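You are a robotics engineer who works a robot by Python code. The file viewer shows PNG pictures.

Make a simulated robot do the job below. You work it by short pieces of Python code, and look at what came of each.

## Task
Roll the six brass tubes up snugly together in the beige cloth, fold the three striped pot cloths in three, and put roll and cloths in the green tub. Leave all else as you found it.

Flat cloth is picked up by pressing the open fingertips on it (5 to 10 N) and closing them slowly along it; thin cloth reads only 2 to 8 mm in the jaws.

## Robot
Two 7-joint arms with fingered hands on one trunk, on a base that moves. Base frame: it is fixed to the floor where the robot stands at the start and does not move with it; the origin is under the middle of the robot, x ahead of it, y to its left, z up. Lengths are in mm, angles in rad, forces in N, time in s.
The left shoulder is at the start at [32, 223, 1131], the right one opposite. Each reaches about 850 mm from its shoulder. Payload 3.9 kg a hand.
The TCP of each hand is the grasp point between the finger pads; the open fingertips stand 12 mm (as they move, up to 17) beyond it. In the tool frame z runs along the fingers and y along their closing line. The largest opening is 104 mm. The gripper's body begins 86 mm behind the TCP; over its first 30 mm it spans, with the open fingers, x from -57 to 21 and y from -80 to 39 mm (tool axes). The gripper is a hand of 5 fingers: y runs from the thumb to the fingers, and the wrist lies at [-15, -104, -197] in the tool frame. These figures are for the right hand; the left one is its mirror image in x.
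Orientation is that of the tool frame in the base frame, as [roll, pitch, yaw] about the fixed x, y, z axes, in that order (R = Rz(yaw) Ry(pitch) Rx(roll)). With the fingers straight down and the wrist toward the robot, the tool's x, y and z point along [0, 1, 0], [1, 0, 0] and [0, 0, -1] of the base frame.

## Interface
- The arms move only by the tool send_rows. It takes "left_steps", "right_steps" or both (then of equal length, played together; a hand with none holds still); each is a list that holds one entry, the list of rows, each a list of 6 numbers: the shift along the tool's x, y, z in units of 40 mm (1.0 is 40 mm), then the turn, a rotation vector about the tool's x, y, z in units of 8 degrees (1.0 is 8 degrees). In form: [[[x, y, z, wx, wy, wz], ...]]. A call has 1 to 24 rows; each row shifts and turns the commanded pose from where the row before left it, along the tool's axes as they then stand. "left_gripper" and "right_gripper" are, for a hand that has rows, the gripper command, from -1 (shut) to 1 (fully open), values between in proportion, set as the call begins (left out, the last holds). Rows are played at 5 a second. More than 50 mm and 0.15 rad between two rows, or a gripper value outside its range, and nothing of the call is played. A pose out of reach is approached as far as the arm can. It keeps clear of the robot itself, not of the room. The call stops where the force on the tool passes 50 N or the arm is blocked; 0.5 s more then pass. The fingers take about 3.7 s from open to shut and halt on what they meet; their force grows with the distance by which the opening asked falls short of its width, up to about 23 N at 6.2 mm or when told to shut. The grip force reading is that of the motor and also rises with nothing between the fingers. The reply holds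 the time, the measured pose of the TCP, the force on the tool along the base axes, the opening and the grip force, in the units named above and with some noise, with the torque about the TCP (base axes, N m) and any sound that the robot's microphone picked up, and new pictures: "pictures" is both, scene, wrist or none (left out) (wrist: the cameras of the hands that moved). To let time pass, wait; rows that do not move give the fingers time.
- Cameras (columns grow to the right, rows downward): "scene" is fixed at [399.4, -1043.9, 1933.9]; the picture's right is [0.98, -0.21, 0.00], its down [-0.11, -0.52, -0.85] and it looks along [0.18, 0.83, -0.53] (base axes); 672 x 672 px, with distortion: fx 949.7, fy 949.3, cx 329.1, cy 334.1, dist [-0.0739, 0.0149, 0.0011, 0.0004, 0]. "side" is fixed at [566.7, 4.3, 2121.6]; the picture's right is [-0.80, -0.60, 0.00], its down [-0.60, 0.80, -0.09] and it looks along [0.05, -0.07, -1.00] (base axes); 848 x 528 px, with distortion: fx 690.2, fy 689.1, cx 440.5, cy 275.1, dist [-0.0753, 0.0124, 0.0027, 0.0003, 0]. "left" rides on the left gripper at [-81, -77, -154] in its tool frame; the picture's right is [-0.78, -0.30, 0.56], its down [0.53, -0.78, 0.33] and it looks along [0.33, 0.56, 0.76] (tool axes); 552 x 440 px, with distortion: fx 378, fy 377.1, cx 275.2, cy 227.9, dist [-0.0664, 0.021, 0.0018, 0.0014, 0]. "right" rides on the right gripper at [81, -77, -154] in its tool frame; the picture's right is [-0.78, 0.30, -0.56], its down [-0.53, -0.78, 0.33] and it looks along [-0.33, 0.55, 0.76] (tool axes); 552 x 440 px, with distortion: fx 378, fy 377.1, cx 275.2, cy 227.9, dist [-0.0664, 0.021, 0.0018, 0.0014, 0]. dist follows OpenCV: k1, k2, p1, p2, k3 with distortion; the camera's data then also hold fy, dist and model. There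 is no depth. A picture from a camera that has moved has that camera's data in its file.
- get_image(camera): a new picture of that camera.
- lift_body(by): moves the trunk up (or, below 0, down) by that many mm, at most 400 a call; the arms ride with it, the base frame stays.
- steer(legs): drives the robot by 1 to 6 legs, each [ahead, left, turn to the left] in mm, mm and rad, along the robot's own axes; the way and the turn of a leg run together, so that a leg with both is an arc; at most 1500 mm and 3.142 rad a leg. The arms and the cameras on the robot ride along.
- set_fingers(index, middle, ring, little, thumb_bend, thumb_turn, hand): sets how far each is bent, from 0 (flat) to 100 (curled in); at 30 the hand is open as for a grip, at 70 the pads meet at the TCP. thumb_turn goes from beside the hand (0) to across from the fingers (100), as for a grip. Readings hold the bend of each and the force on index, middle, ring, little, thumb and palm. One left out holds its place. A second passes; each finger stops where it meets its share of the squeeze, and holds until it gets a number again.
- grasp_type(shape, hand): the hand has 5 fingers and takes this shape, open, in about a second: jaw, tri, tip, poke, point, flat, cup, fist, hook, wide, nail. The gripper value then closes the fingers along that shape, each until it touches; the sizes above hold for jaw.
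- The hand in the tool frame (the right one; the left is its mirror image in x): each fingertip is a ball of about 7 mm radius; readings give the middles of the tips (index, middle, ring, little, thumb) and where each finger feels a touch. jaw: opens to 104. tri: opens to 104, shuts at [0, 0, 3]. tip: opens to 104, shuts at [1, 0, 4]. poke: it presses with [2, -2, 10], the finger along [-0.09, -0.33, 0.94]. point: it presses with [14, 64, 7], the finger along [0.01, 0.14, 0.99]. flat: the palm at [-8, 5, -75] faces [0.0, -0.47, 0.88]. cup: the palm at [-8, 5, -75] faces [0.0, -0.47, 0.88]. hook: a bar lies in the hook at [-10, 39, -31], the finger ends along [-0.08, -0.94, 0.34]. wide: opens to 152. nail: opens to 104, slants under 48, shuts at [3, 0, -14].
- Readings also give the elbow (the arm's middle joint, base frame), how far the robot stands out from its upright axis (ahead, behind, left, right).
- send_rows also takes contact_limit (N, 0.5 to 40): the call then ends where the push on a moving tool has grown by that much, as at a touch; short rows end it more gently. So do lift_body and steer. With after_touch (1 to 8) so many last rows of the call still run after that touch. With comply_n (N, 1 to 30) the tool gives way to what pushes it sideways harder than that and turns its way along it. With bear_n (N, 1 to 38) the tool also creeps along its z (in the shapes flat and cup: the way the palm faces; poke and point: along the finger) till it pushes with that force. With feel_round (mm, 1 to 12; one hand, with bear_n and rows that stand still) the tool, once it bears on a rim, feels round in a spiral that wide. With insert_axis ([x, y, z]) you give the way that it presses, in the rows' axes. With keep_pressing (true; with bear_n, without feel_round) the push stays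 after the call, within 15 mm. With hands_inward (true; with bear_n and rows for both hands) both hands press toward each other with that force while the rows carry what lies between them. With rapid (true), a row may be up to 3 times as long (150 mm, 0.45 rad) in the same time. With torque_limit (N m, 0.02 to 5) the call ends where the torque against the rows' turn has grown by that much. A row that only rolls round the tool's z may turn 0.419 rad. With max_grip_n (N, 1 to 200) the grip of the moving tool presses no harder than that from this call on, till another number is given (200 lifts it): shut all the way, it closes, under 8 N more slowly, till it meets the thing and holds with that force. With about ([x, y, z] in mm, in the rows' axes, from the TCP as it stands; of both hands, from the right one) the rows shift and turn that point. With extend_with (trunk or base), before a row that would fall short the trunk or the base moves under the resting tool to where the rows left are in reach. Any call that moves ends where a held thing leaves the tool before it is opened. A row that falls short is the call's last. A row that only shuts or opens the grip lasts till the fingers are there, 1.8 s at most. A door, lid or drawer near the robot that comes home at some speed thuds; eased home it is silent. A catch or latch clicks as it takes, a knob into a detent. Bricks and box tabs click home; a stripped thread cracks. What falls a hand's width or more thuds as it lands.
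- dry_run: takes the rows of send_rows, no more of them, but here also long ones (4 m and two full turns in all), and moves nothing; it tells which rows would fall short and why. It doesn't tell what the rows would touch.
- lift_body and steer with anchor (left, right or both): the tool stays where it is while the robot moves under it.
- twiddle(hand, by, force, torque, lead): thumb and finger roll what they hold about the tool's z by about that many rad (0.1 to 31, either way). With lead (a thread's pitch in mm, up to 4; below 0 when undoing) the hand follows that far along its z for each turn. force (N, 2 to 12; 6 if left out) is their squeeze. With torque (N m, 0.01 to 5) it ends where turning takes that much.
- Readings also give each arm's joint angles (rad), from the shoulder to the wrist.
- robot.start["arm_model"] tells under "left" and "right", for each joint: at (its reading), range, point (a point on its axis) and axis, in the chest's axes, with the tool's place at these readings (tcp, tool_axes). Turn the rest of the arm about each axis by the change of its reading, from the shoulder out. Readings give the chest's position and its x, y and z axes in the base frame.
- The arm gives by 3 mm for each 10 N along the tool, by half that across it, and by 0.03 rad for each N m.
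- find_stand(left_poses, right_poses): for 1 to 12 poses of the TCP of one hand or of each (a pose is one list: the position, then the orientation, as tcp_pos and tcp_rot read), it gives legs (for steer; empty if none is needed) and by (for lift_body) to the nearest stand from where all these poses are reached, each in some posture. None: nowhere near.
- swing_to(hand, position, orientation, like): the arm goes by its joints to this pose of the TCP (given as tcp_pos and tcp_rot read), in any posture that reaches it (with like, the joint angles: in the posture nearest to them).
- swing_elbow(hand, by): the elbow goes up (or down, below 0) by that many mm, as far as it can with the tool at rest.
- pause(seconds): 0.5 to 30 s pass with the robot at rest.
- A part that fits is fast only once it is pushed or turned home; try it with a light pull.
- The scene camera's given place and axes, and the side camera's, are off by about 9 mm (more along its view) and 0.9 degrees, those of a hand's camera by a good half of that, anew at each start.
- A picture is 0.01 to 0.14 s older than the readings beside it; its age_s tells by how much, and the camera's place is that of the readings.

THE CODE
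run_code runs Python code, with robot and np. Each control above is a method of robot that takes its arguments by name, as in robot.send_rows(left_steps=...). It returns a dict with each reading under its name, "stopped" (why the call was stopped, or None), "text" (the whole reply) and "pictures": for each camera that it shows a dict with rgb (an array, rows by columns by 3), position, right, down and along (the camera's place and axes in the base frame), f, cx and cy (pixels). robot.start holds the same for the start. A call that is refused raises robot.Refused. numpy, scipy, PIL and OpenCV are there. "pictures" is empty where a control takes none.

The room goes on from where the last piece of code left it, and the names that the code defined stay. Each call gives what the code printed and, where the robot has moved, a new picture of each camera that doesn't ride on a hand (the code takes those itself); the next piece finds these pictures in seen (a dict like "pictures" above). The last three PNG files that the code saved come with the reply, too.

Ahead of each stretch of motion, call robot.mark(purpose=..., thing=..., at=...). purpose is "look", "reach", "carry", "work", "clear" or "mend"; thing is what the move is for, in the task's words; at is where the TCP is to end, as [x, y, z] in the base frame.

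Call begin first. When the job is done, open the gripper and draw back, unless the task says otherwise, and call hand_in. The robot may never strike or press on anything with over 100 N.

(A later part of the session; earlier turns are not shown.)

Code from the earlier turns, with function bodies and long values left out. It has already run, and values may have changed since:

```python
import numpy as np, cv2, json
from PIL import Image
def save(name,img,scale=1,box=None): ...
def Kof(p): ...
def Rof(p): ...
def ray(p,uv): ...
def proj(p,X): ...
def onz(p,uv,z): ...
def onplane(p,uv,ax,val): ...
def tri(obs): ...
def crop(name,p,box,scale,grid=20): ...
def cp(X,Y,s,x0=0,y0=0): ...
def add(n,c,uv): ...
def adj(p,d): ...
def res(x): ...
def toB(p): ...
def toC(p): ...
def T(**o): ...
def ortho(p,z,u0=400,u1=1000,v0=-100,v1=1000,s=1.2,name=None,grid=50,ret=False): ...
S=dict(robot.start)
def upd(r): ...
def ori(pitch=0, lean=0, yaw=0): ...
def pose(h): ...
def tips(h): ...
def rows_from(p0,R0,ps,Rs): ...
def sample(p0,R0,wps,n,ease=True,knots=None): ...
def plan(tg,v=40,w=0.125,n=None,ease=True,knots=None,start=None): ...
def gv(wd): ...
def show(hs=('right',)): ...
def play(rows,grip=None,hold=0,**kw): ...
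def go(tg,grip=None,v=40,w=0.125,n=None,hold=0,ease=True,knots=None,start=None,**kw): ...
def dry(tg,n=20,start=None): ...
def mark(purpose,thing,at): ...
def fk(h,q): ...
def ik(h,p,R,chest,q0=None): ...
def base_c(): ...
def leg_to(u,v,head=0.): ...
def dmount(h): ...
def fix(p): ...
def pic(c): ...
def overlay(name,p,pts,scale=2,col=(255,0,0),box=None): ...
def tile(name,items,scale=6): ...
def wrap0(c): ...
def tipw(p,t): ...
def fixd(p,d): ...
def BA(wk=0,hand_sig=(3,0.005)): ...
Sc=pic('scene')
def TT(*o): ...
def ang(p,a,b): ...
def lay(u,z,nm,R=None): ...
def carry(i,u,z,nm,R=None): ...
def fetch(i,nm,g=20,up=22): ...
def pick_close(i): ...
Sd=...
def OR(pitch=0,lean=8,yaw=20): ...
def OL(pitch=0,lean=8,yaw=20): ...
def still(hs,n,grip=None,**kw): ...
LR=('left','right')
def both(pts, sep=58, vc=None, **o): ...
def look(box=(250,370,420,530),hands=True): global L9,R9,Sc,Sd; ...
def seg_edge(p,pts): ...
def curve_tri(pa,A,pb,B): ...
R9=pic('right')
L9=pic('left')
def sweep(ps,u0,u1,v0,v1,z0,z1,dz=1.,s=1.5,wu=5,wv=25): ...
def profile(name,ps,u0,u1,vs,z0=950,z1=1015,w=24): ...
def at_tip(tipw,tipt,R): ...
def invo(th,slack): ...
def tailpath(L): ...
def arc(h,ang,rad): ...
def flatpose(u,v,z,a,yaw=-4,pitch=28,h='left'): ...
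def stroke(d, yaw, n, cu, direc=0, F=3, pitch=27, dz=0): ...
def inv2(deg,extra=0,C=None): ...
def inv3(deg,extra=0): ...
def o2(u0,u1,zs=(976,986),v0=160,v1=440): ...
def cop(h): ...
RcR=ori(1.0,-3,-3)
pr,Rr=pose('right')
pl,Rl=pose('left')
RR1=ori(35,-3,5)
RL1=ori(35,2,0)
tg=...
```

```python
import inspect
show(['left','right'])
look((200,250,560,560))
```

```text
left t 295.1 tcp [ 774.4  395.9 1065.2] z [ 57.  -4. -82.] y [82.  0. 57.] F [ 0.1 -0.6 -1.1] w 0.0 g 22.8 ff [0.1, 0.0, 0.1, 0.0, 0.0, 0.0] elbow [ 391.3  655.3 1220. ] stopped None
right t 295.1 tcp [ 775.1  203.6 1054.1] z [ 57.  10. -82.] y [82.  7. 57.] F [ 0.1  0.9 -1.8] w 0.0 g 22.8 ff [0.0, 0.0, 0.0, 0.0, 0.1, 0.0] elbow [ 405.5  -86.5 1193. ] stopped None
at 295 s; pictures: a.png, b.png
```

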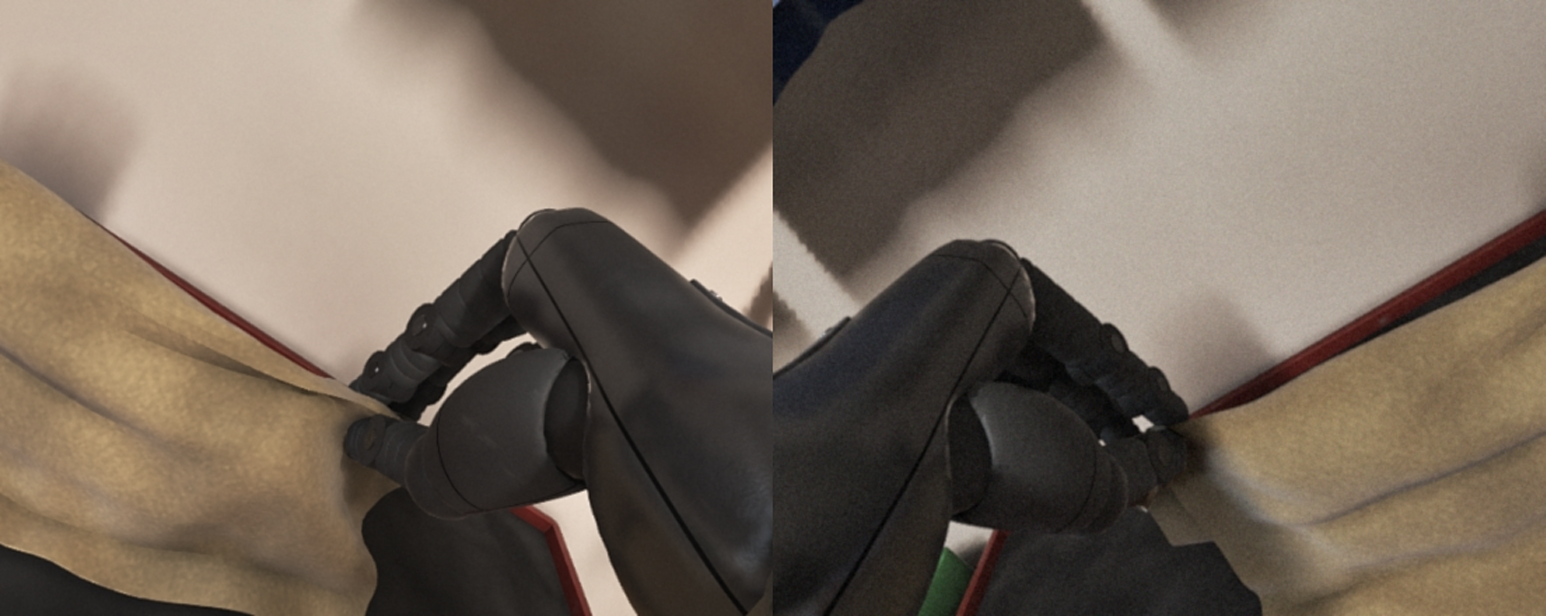

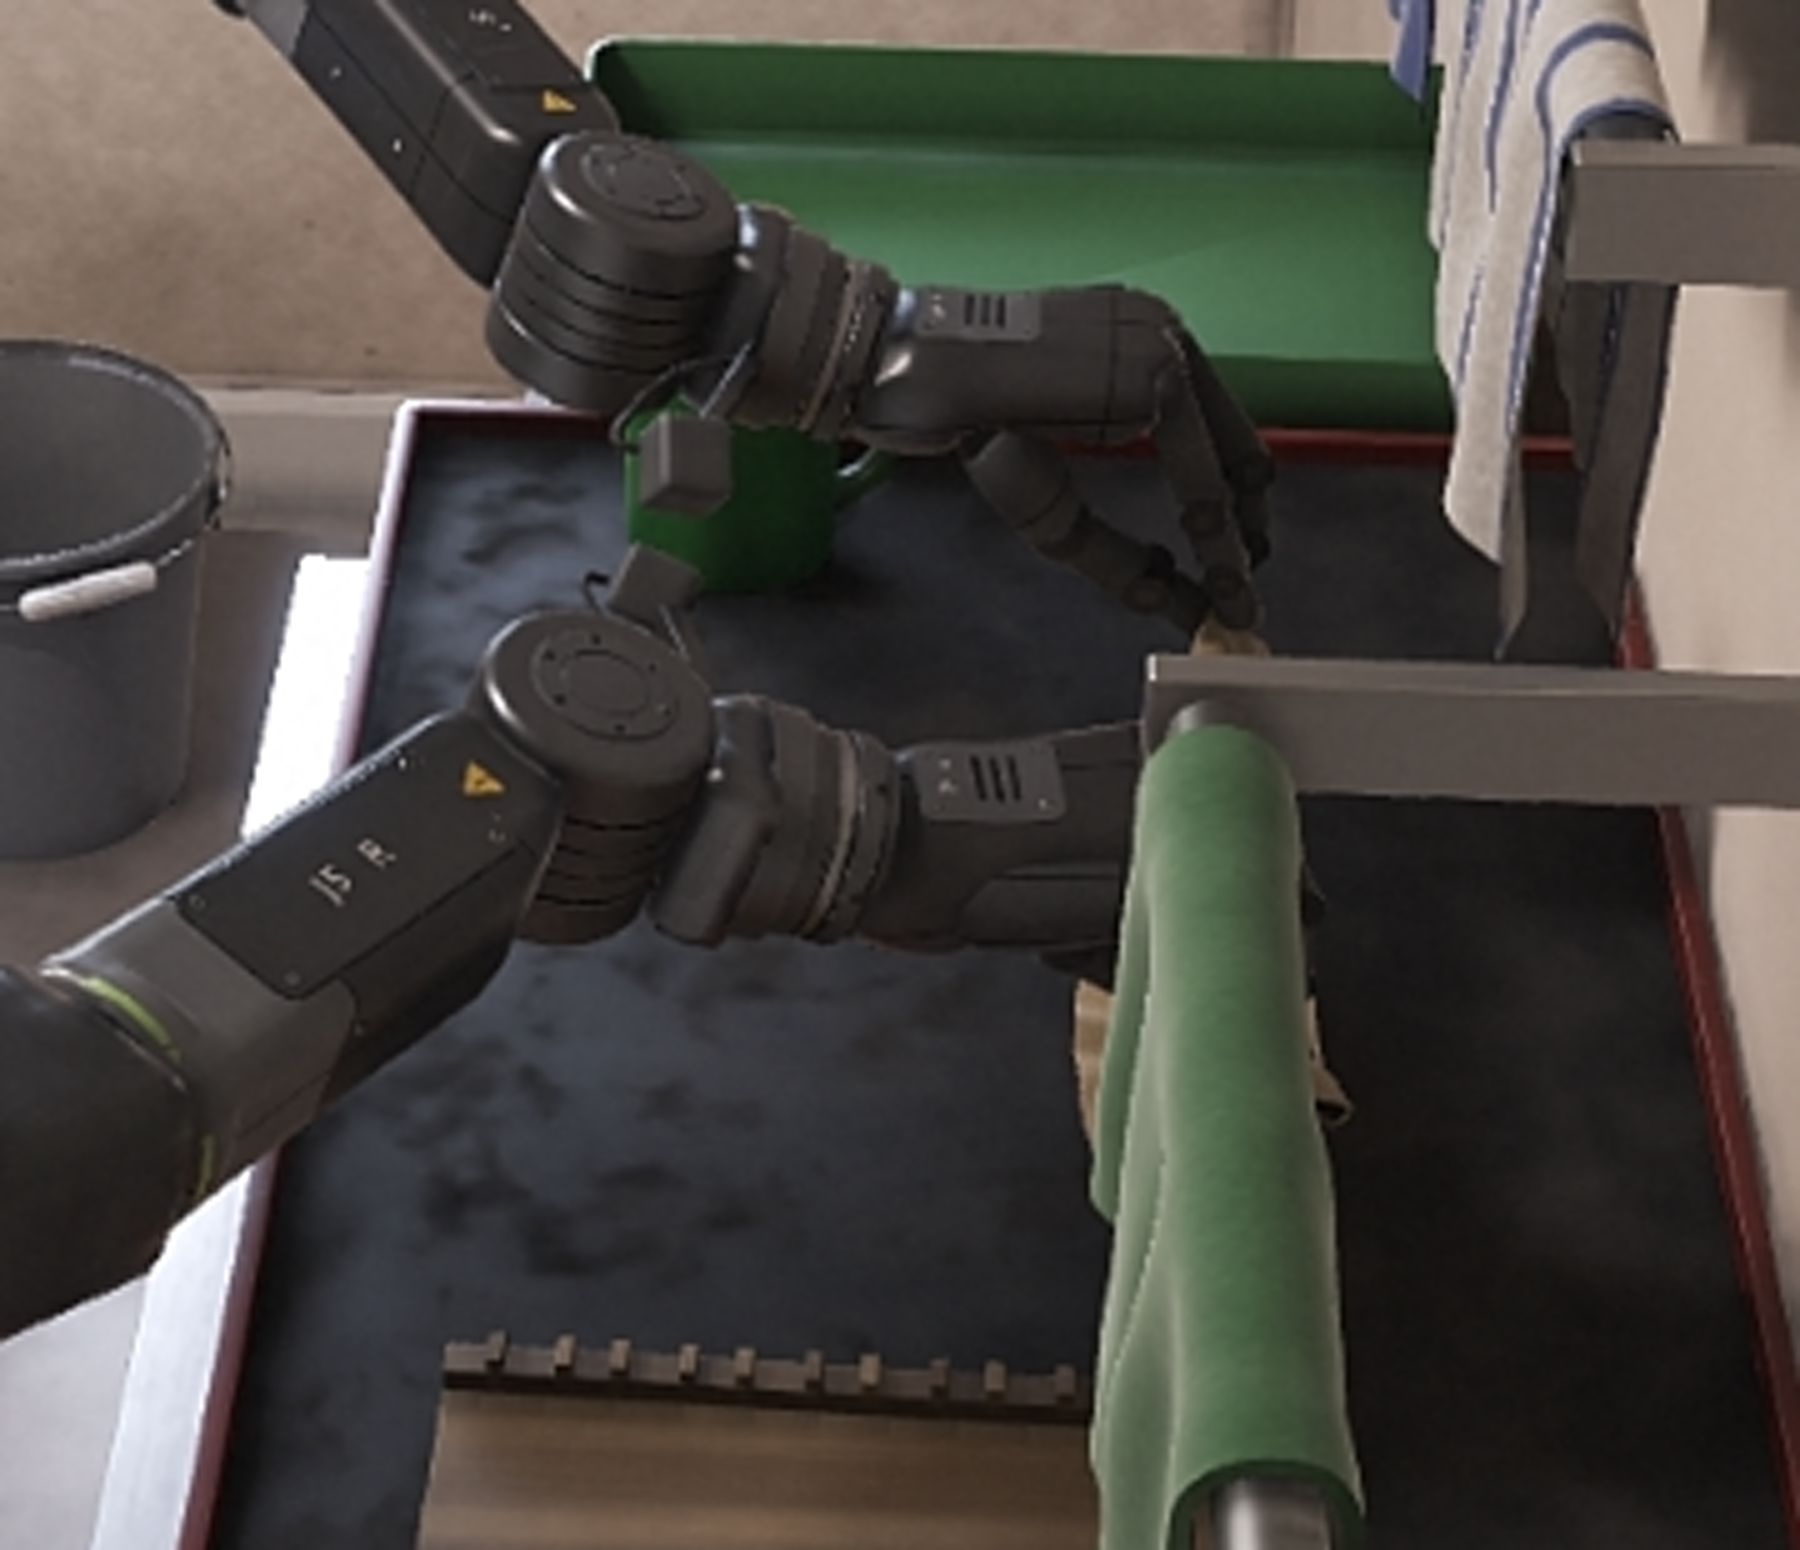

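```python
Image.fromarray(cv2.resize(Sd['rgb'],None,fx=2,fy=2,interpolation=cv2.INTER_CUBIC)).save('a.png')
Image.fromarray(cv2.resize(Sc['rgb'],None,fx=2,fy=2,interpolation=cv2.INTER_CUBIC)).save('b.png')
o2(680,830,zs=(985,1000))
print(toC(Sd['position']),toC(Sc['position']))
```

```text
[ 545.3  155.7 2116.7] [ 663.8 -889.4 1926.7]
at 295 s; pictures: a.png, b.png, c.png
```

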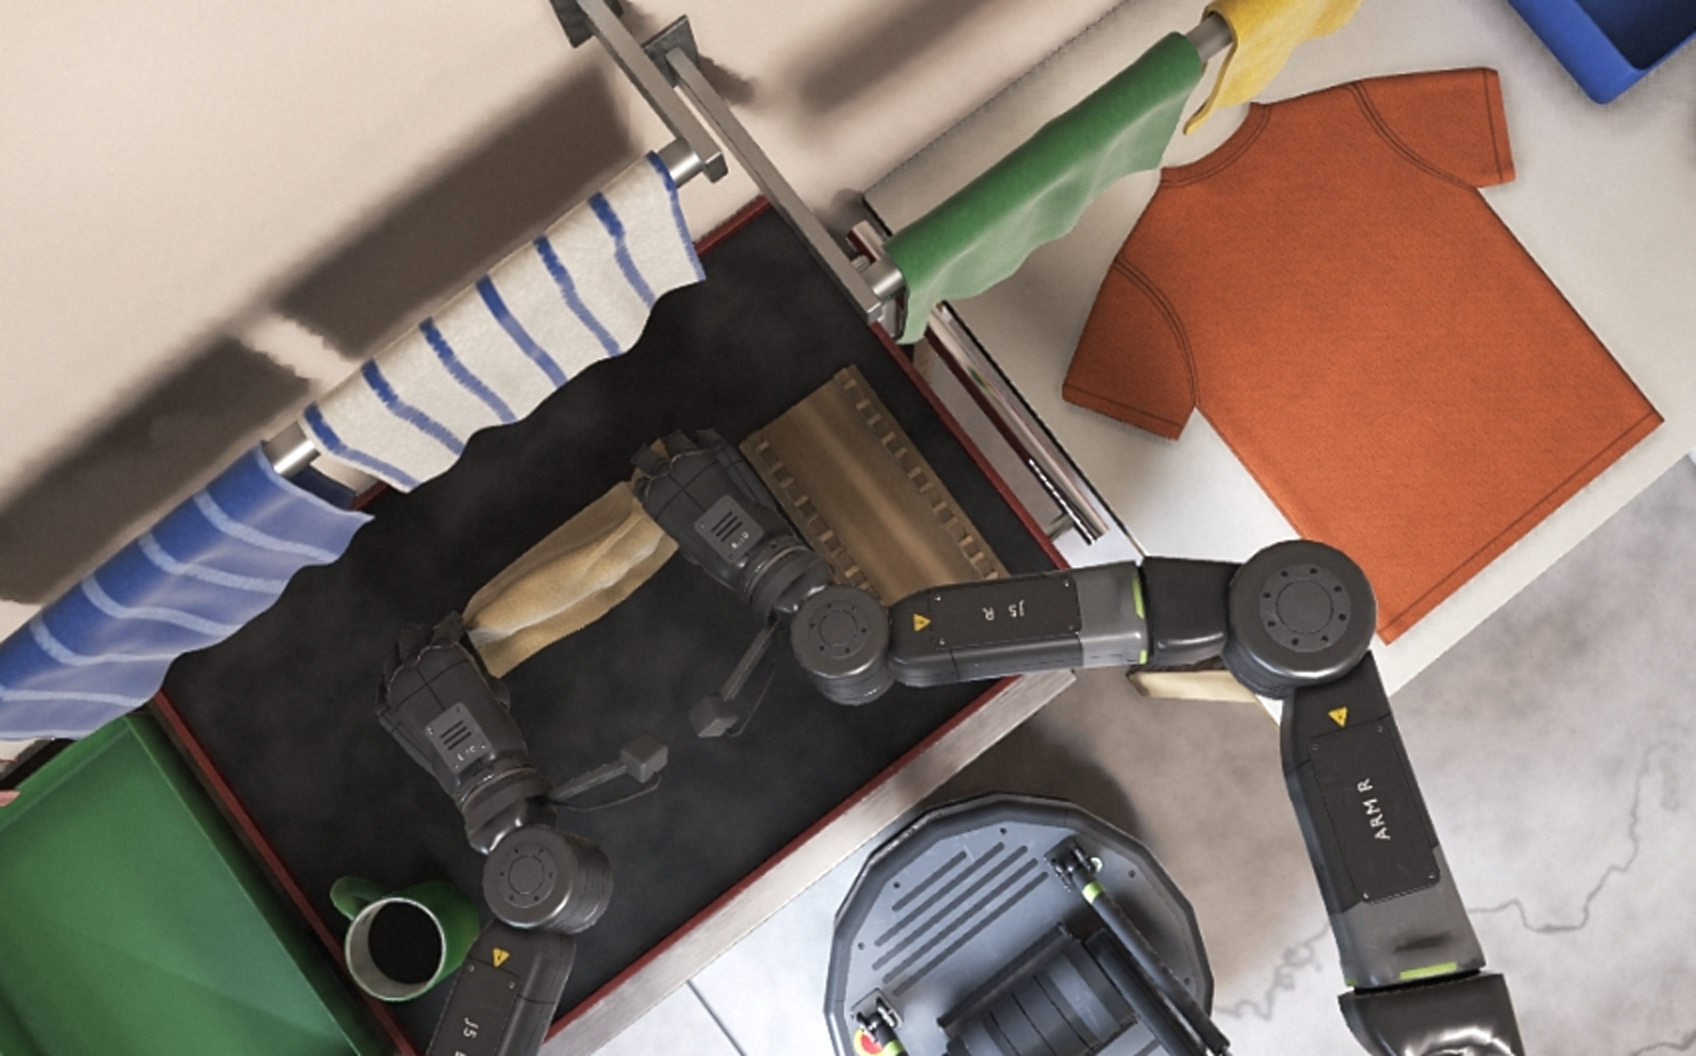

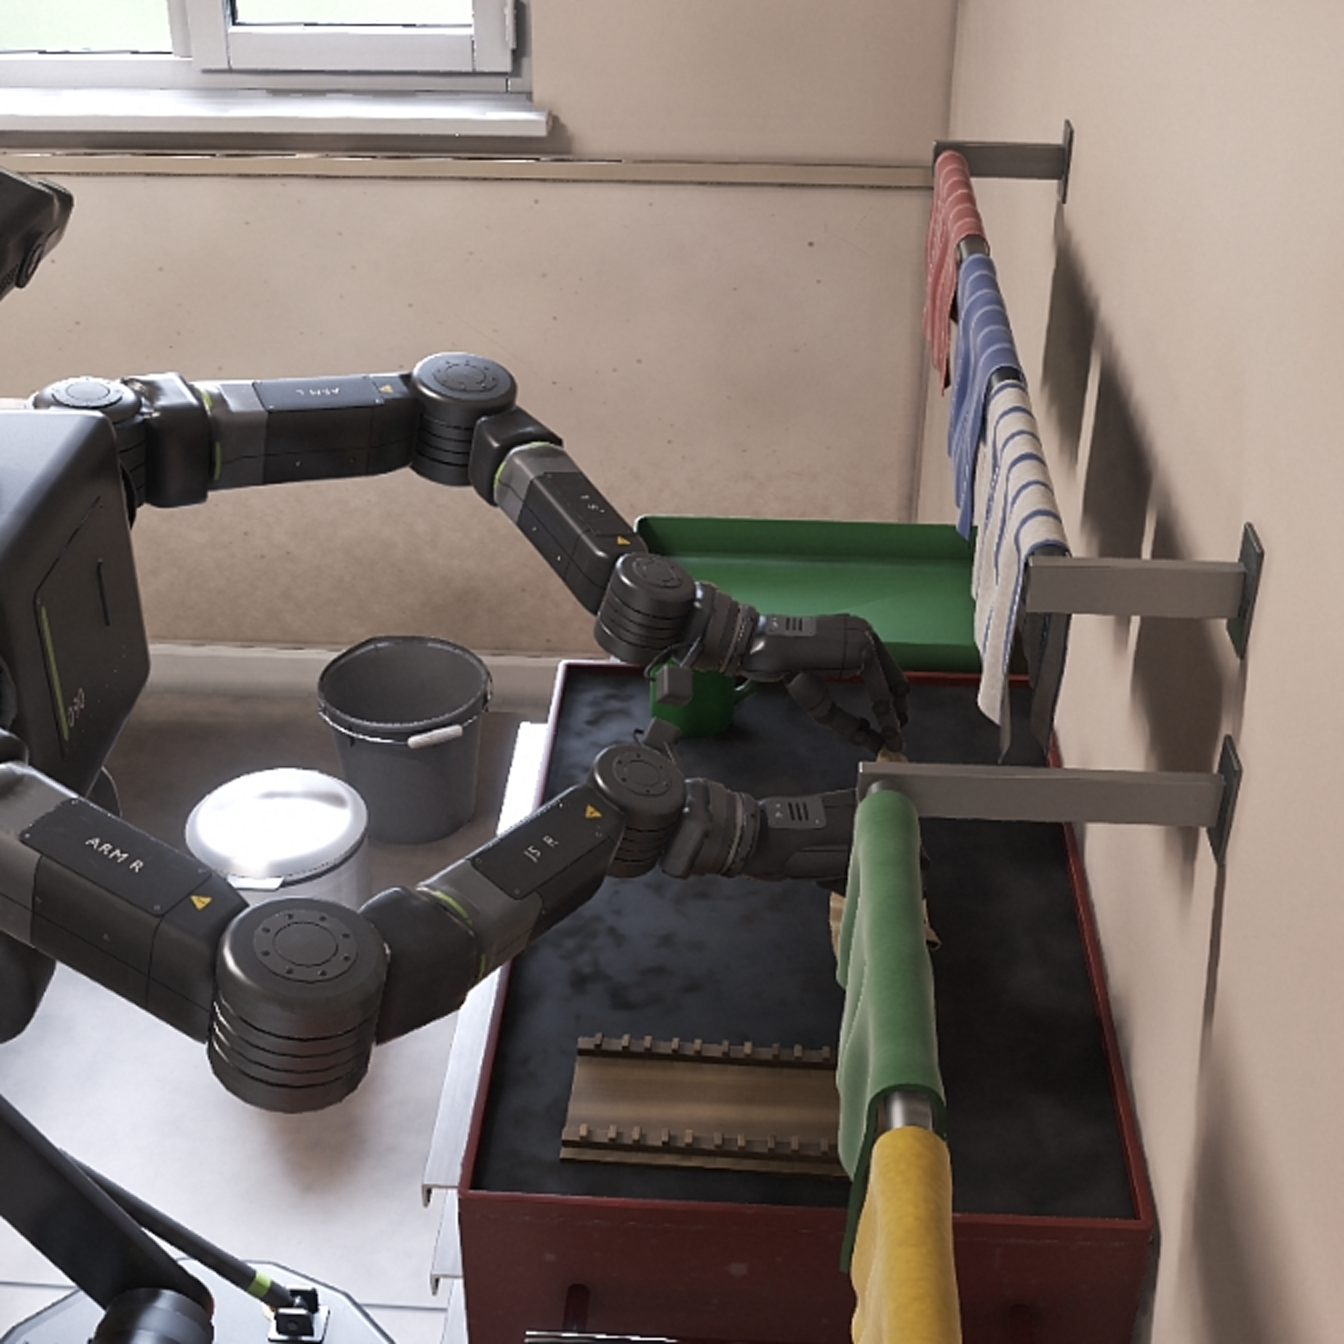

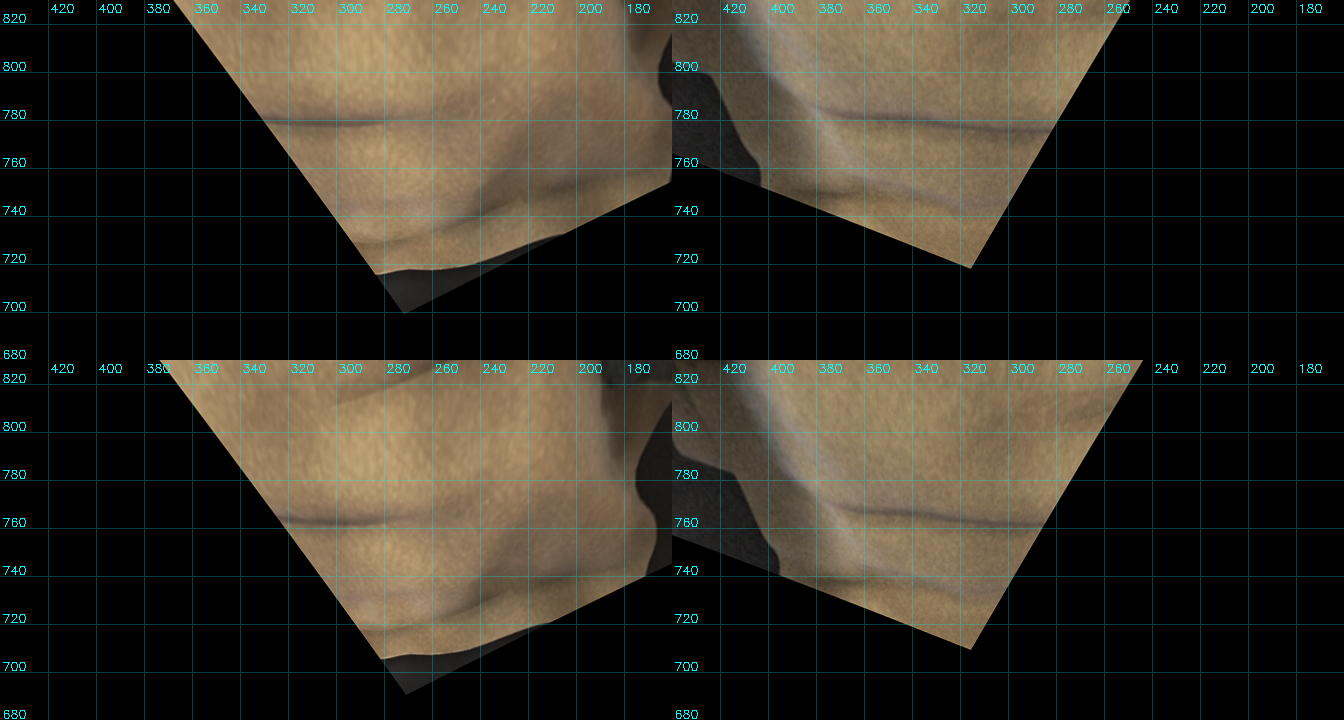

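```python
ims=[]
for z in (965,985):
    row=[]
    for p in (Sd,R9,L9):
        ortho(p,z,680,830,160,440,s=2.3,name='c.png',grid=20);row.append(np.array(Image.open('c.png')))
    ims.append(np.hstack(row))
Image.fromarray(np.vstack(ims)).save('c.png')
crop('a.png',Sd,(200,200,380,360),8,grid=10)
crop('b.png',Sc,(390,350,500,500),8,grid=10)
print(toC(R9['position']),toC(L9['position']))
```

```text
[ 611.3  262.9 1139.2] [ 619.5  315.3 1153.5]
at 295 s; pictures: c.png, a.png, b.png
```

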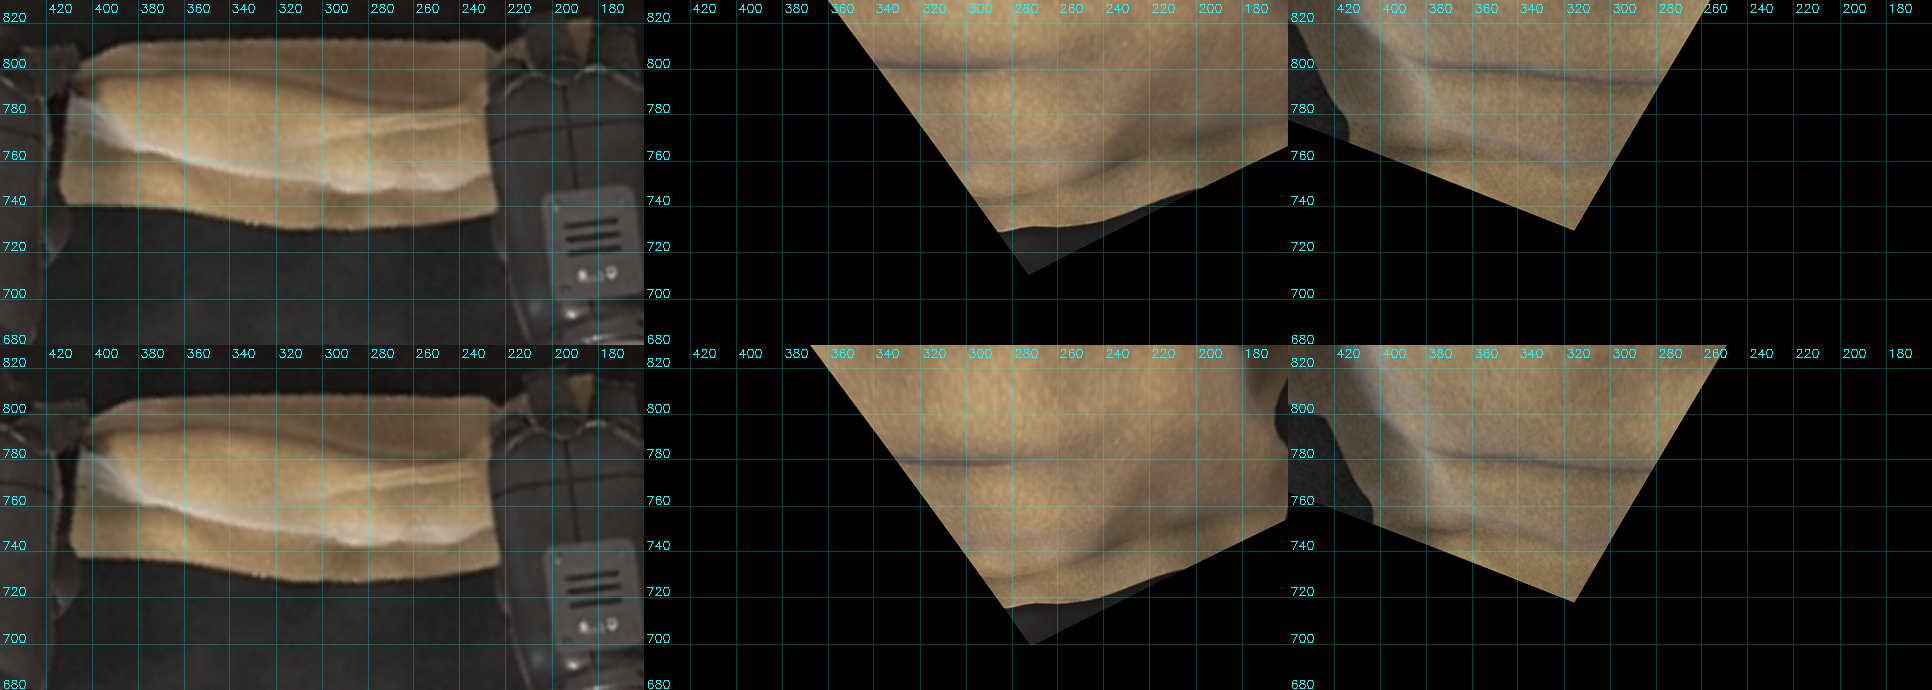

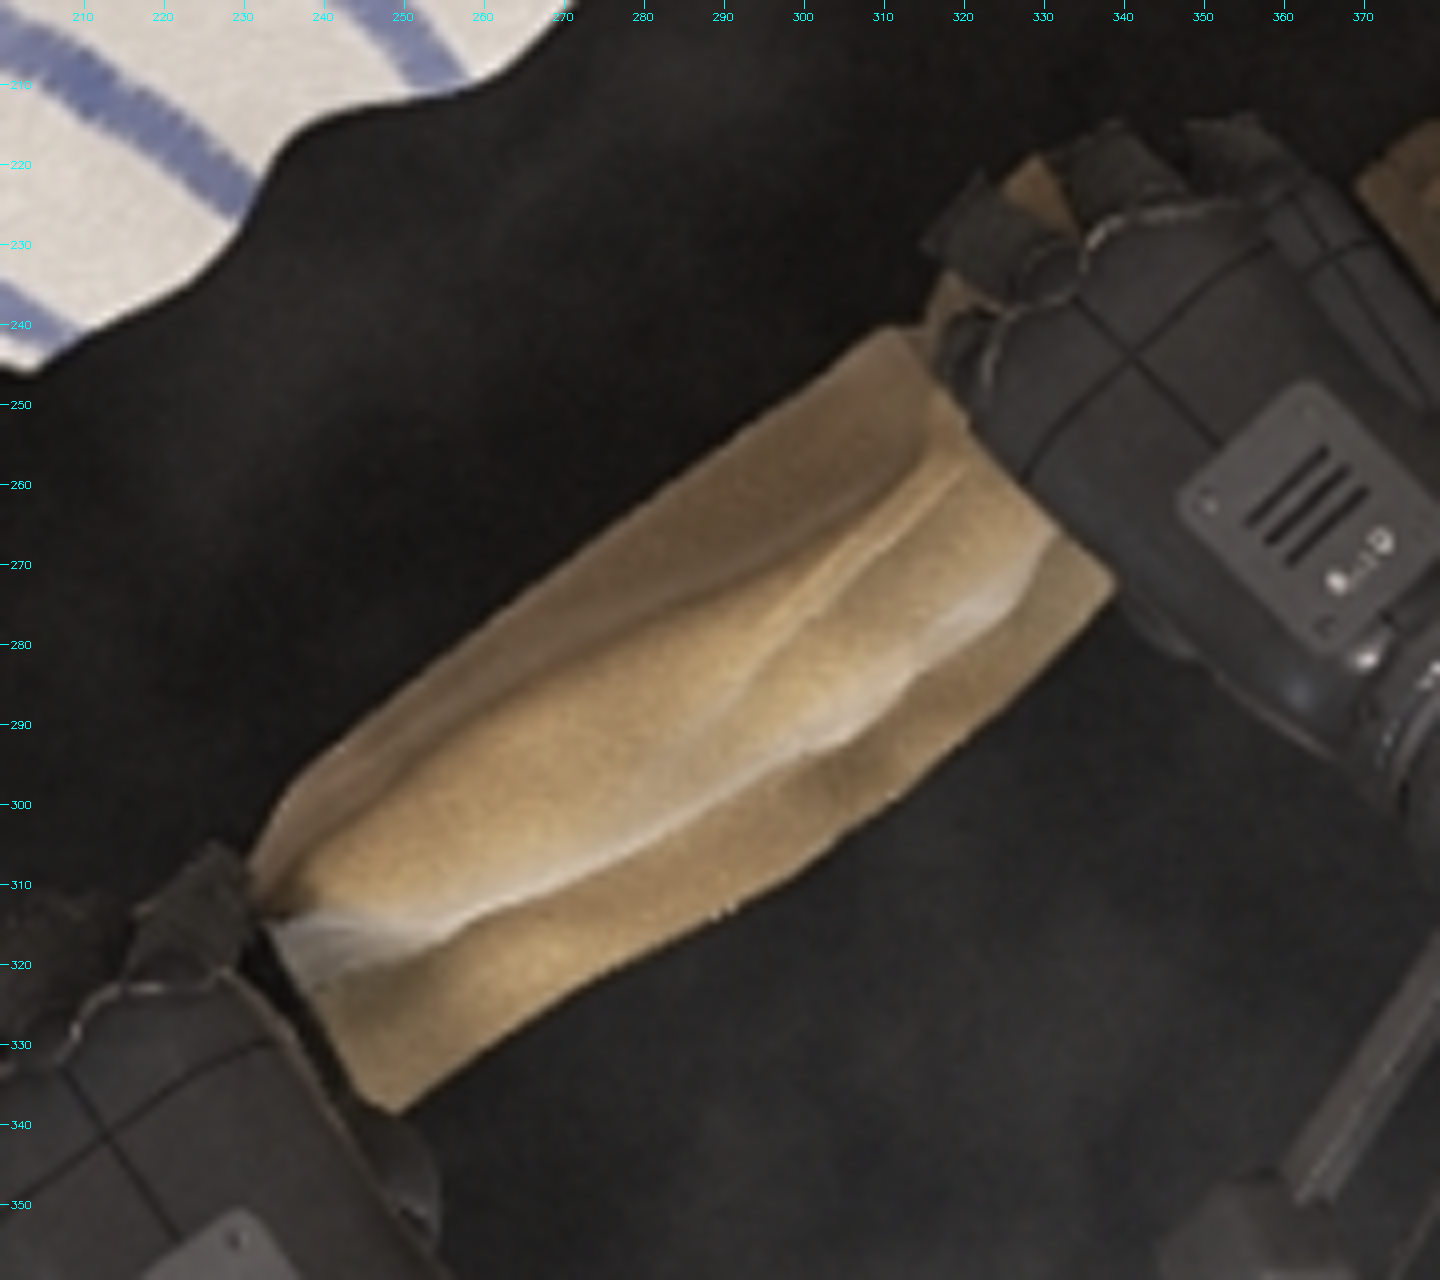

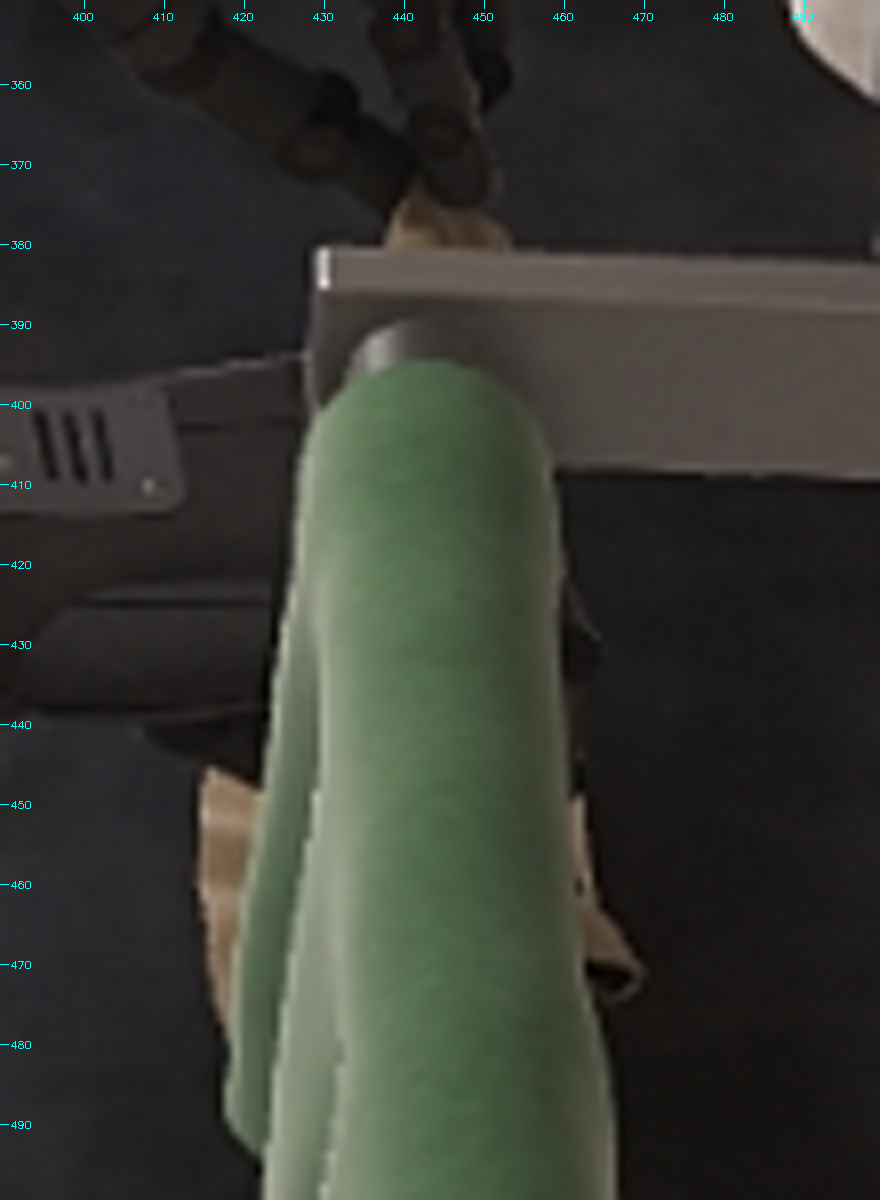

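```python
pl,Rl=pose('left');pr,Rr=pose('right')
mark('work','beige cloth roll: lay the tail under',[690,300,1045])
tg={'left':[(pl+[-25,0,-5],Rl),(pl+[-90,0,-17],Rl)],'right':[(pr+[-25,0,-4],Rr),(pr+[-90,0,-14],Rr)]}
go(tg,v=10)
show(['left','right'])
look((340,350,480,510))
ims=[]
for z in (965,):
    row=[]
    for p in (Sd,R9,L9):
        ortho(p,z,600,760,160,440,s=2.3,name='c.png',grid=20);row.append(np.array(Image.open('c.png')))
    ims.append(np.hstack(row))
Image.fromarray(np.vstack(ims)).save('c.png')
```

```text
left t 298.0 tcp [ 684.5  396.3 1047.8] z [ 57.  -3. -82.] y [82.  1. 57.] F [ 0.2 -0.6 -1. ] w 0.0 g 23.1 ff [0.0, 0.1, 0.1, 0.0, 0.0, 0.0] elbow [ 364.8  690.5 1205. ] stopped None
right t 298.0 tcp [ 685.   203.2 1040.3] z [ 57.  10. -82.] y [82.  7. 57.] F [ 0.3  0.9 -1.4] w 0.0 g 22.4 ff [0.0, 0.1, 0.1, 0.0, 0.1, 0.0] elbow [ 383.  -120.9 1180. ] stopped None
at 298 s; pictures: scene, side, a.png, b.png, c.png
```

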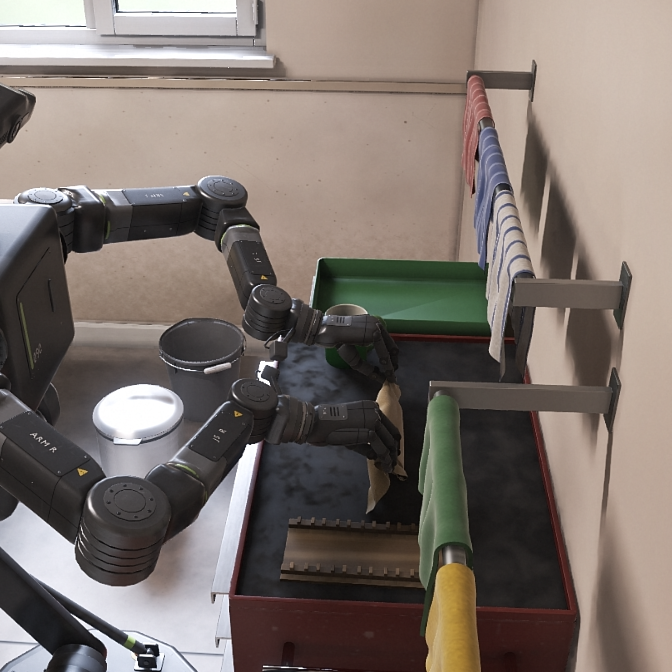

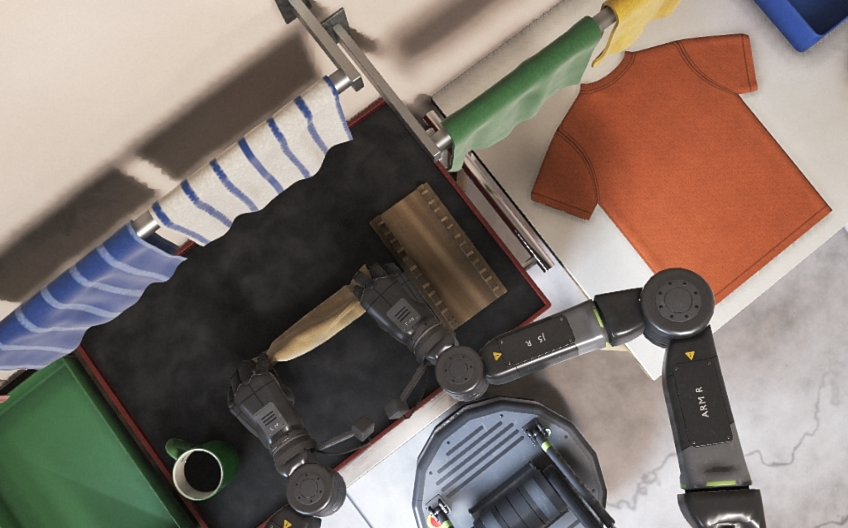

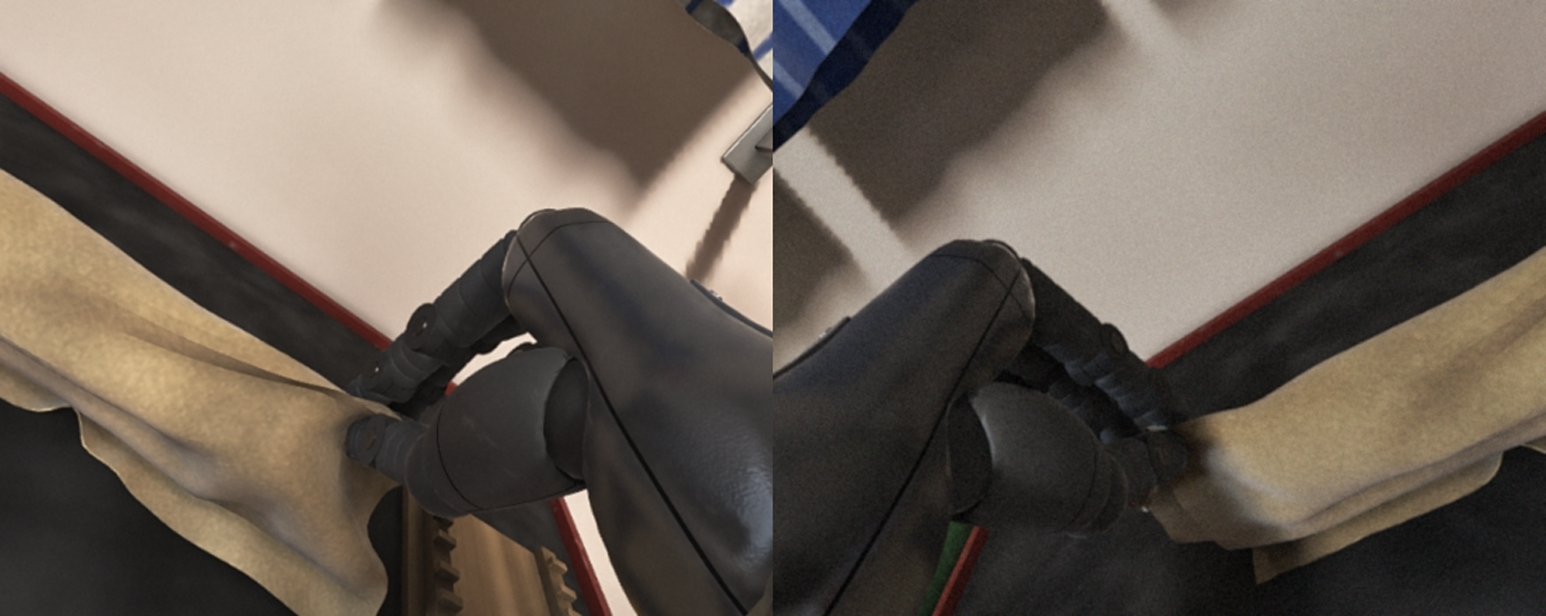

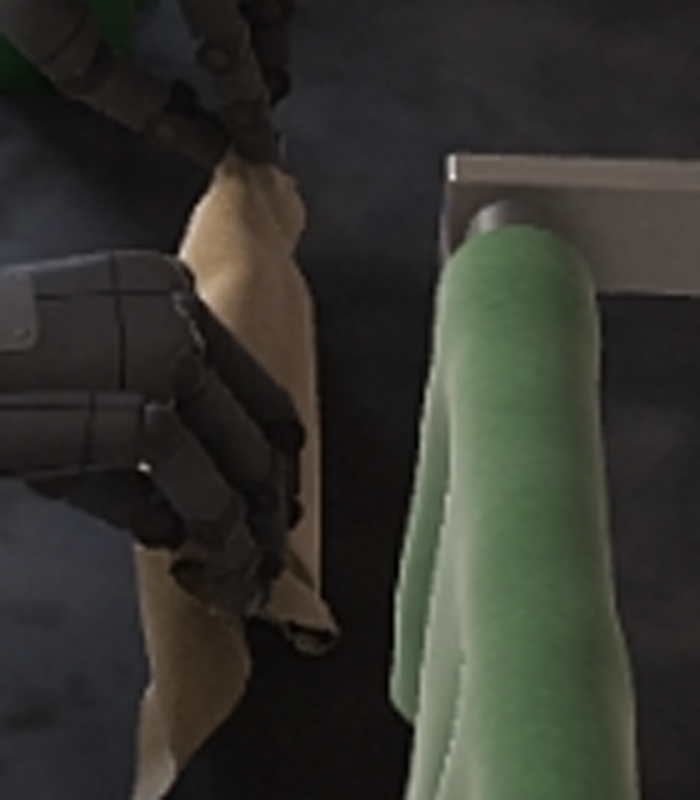

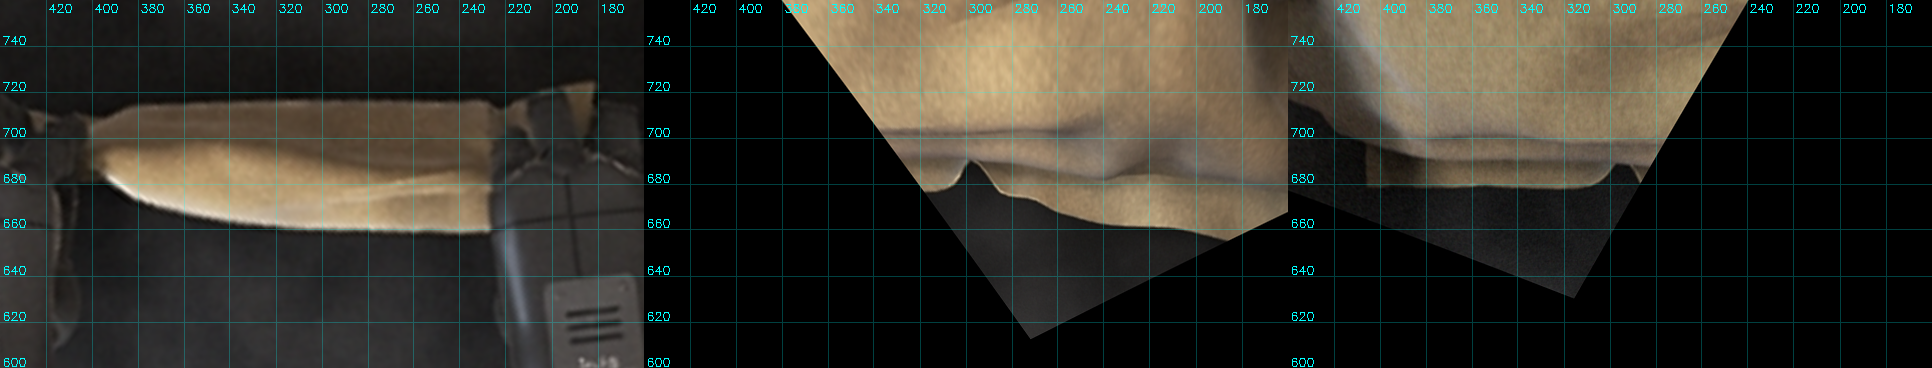

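```python
pl,Rl=pose('left');pr,Rr=pose('right')
mark('work','beige cloth roll: lay the tail under',[630,300,1020])
tg={'left':[(pl+[-55,0,-22],Rl)],'right':[(pr+[-55,0,-24],Rr)]}
dry(tg,n=8)
go(tg,v=9)
show(['left','right'])
look((300,370,440,530))
def o3(u0,u1,zs=(965,),v0=150,v1=440,ps=None,name='c.png',s=2.2):
    ims=[]
    for z in zs:
        row=[]
        for p in (ps or (Sd,R9,L9)):
            ortho(p,z,u0,u1,v0,v1,s=s,name=name,grid=20);row.append(np.array(Image.open(name)))
        ims.append(np.hstack(row))
    Image.fromarray(np.vstack(ims)).save(name)
o3(560,720)
```

```text
every row is in reach
left fingertips at the last pose, as now bent (base frame): [[718.0, 203.0, 1025.0], [719.0, 223.0, 1023.0], [721.0, 238.0, 1026.0], [721.0, 254.0, 1036.0], [709.0, 212.0, 1020.0]]
right fingertips at the last pose, as now bent (base frame): [[667.0, 33.0, 1014.0], [665.0, 17.0, 1014.0], [658.0, -2.0, 1014.0], [650.0, -16.0, 1025.0], [655.0, 28.0, 1007.0]]
left t 300.6 tcp [ 629.6  396.7 1026.1] z [ 57.  -4. -82.] y [82.  1. 57.] F [ 0.2 -0.6 -0.5] w 0.0 g 23.1 ff [0.1, 0.0, 0.0, 0.0, 0.0, 0.0] elbow [ 349.8  702.9 1191.1] stopped None
right t 300.6 tcp [ 630.7  203.5 1016.2] z [ 57.  10. -82.] y [82.  7. 57.] F [ 0.3  0.8 -1.2] w 0.0 g 22.9 ff [0.0, 0.0, 0.0, 0.0, 0.0, 0.0] elbow [ 368.4 -132.2 1160. ] stopped None
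at 301 s; pictures: scene, side, a.png, b.png, c.png
```

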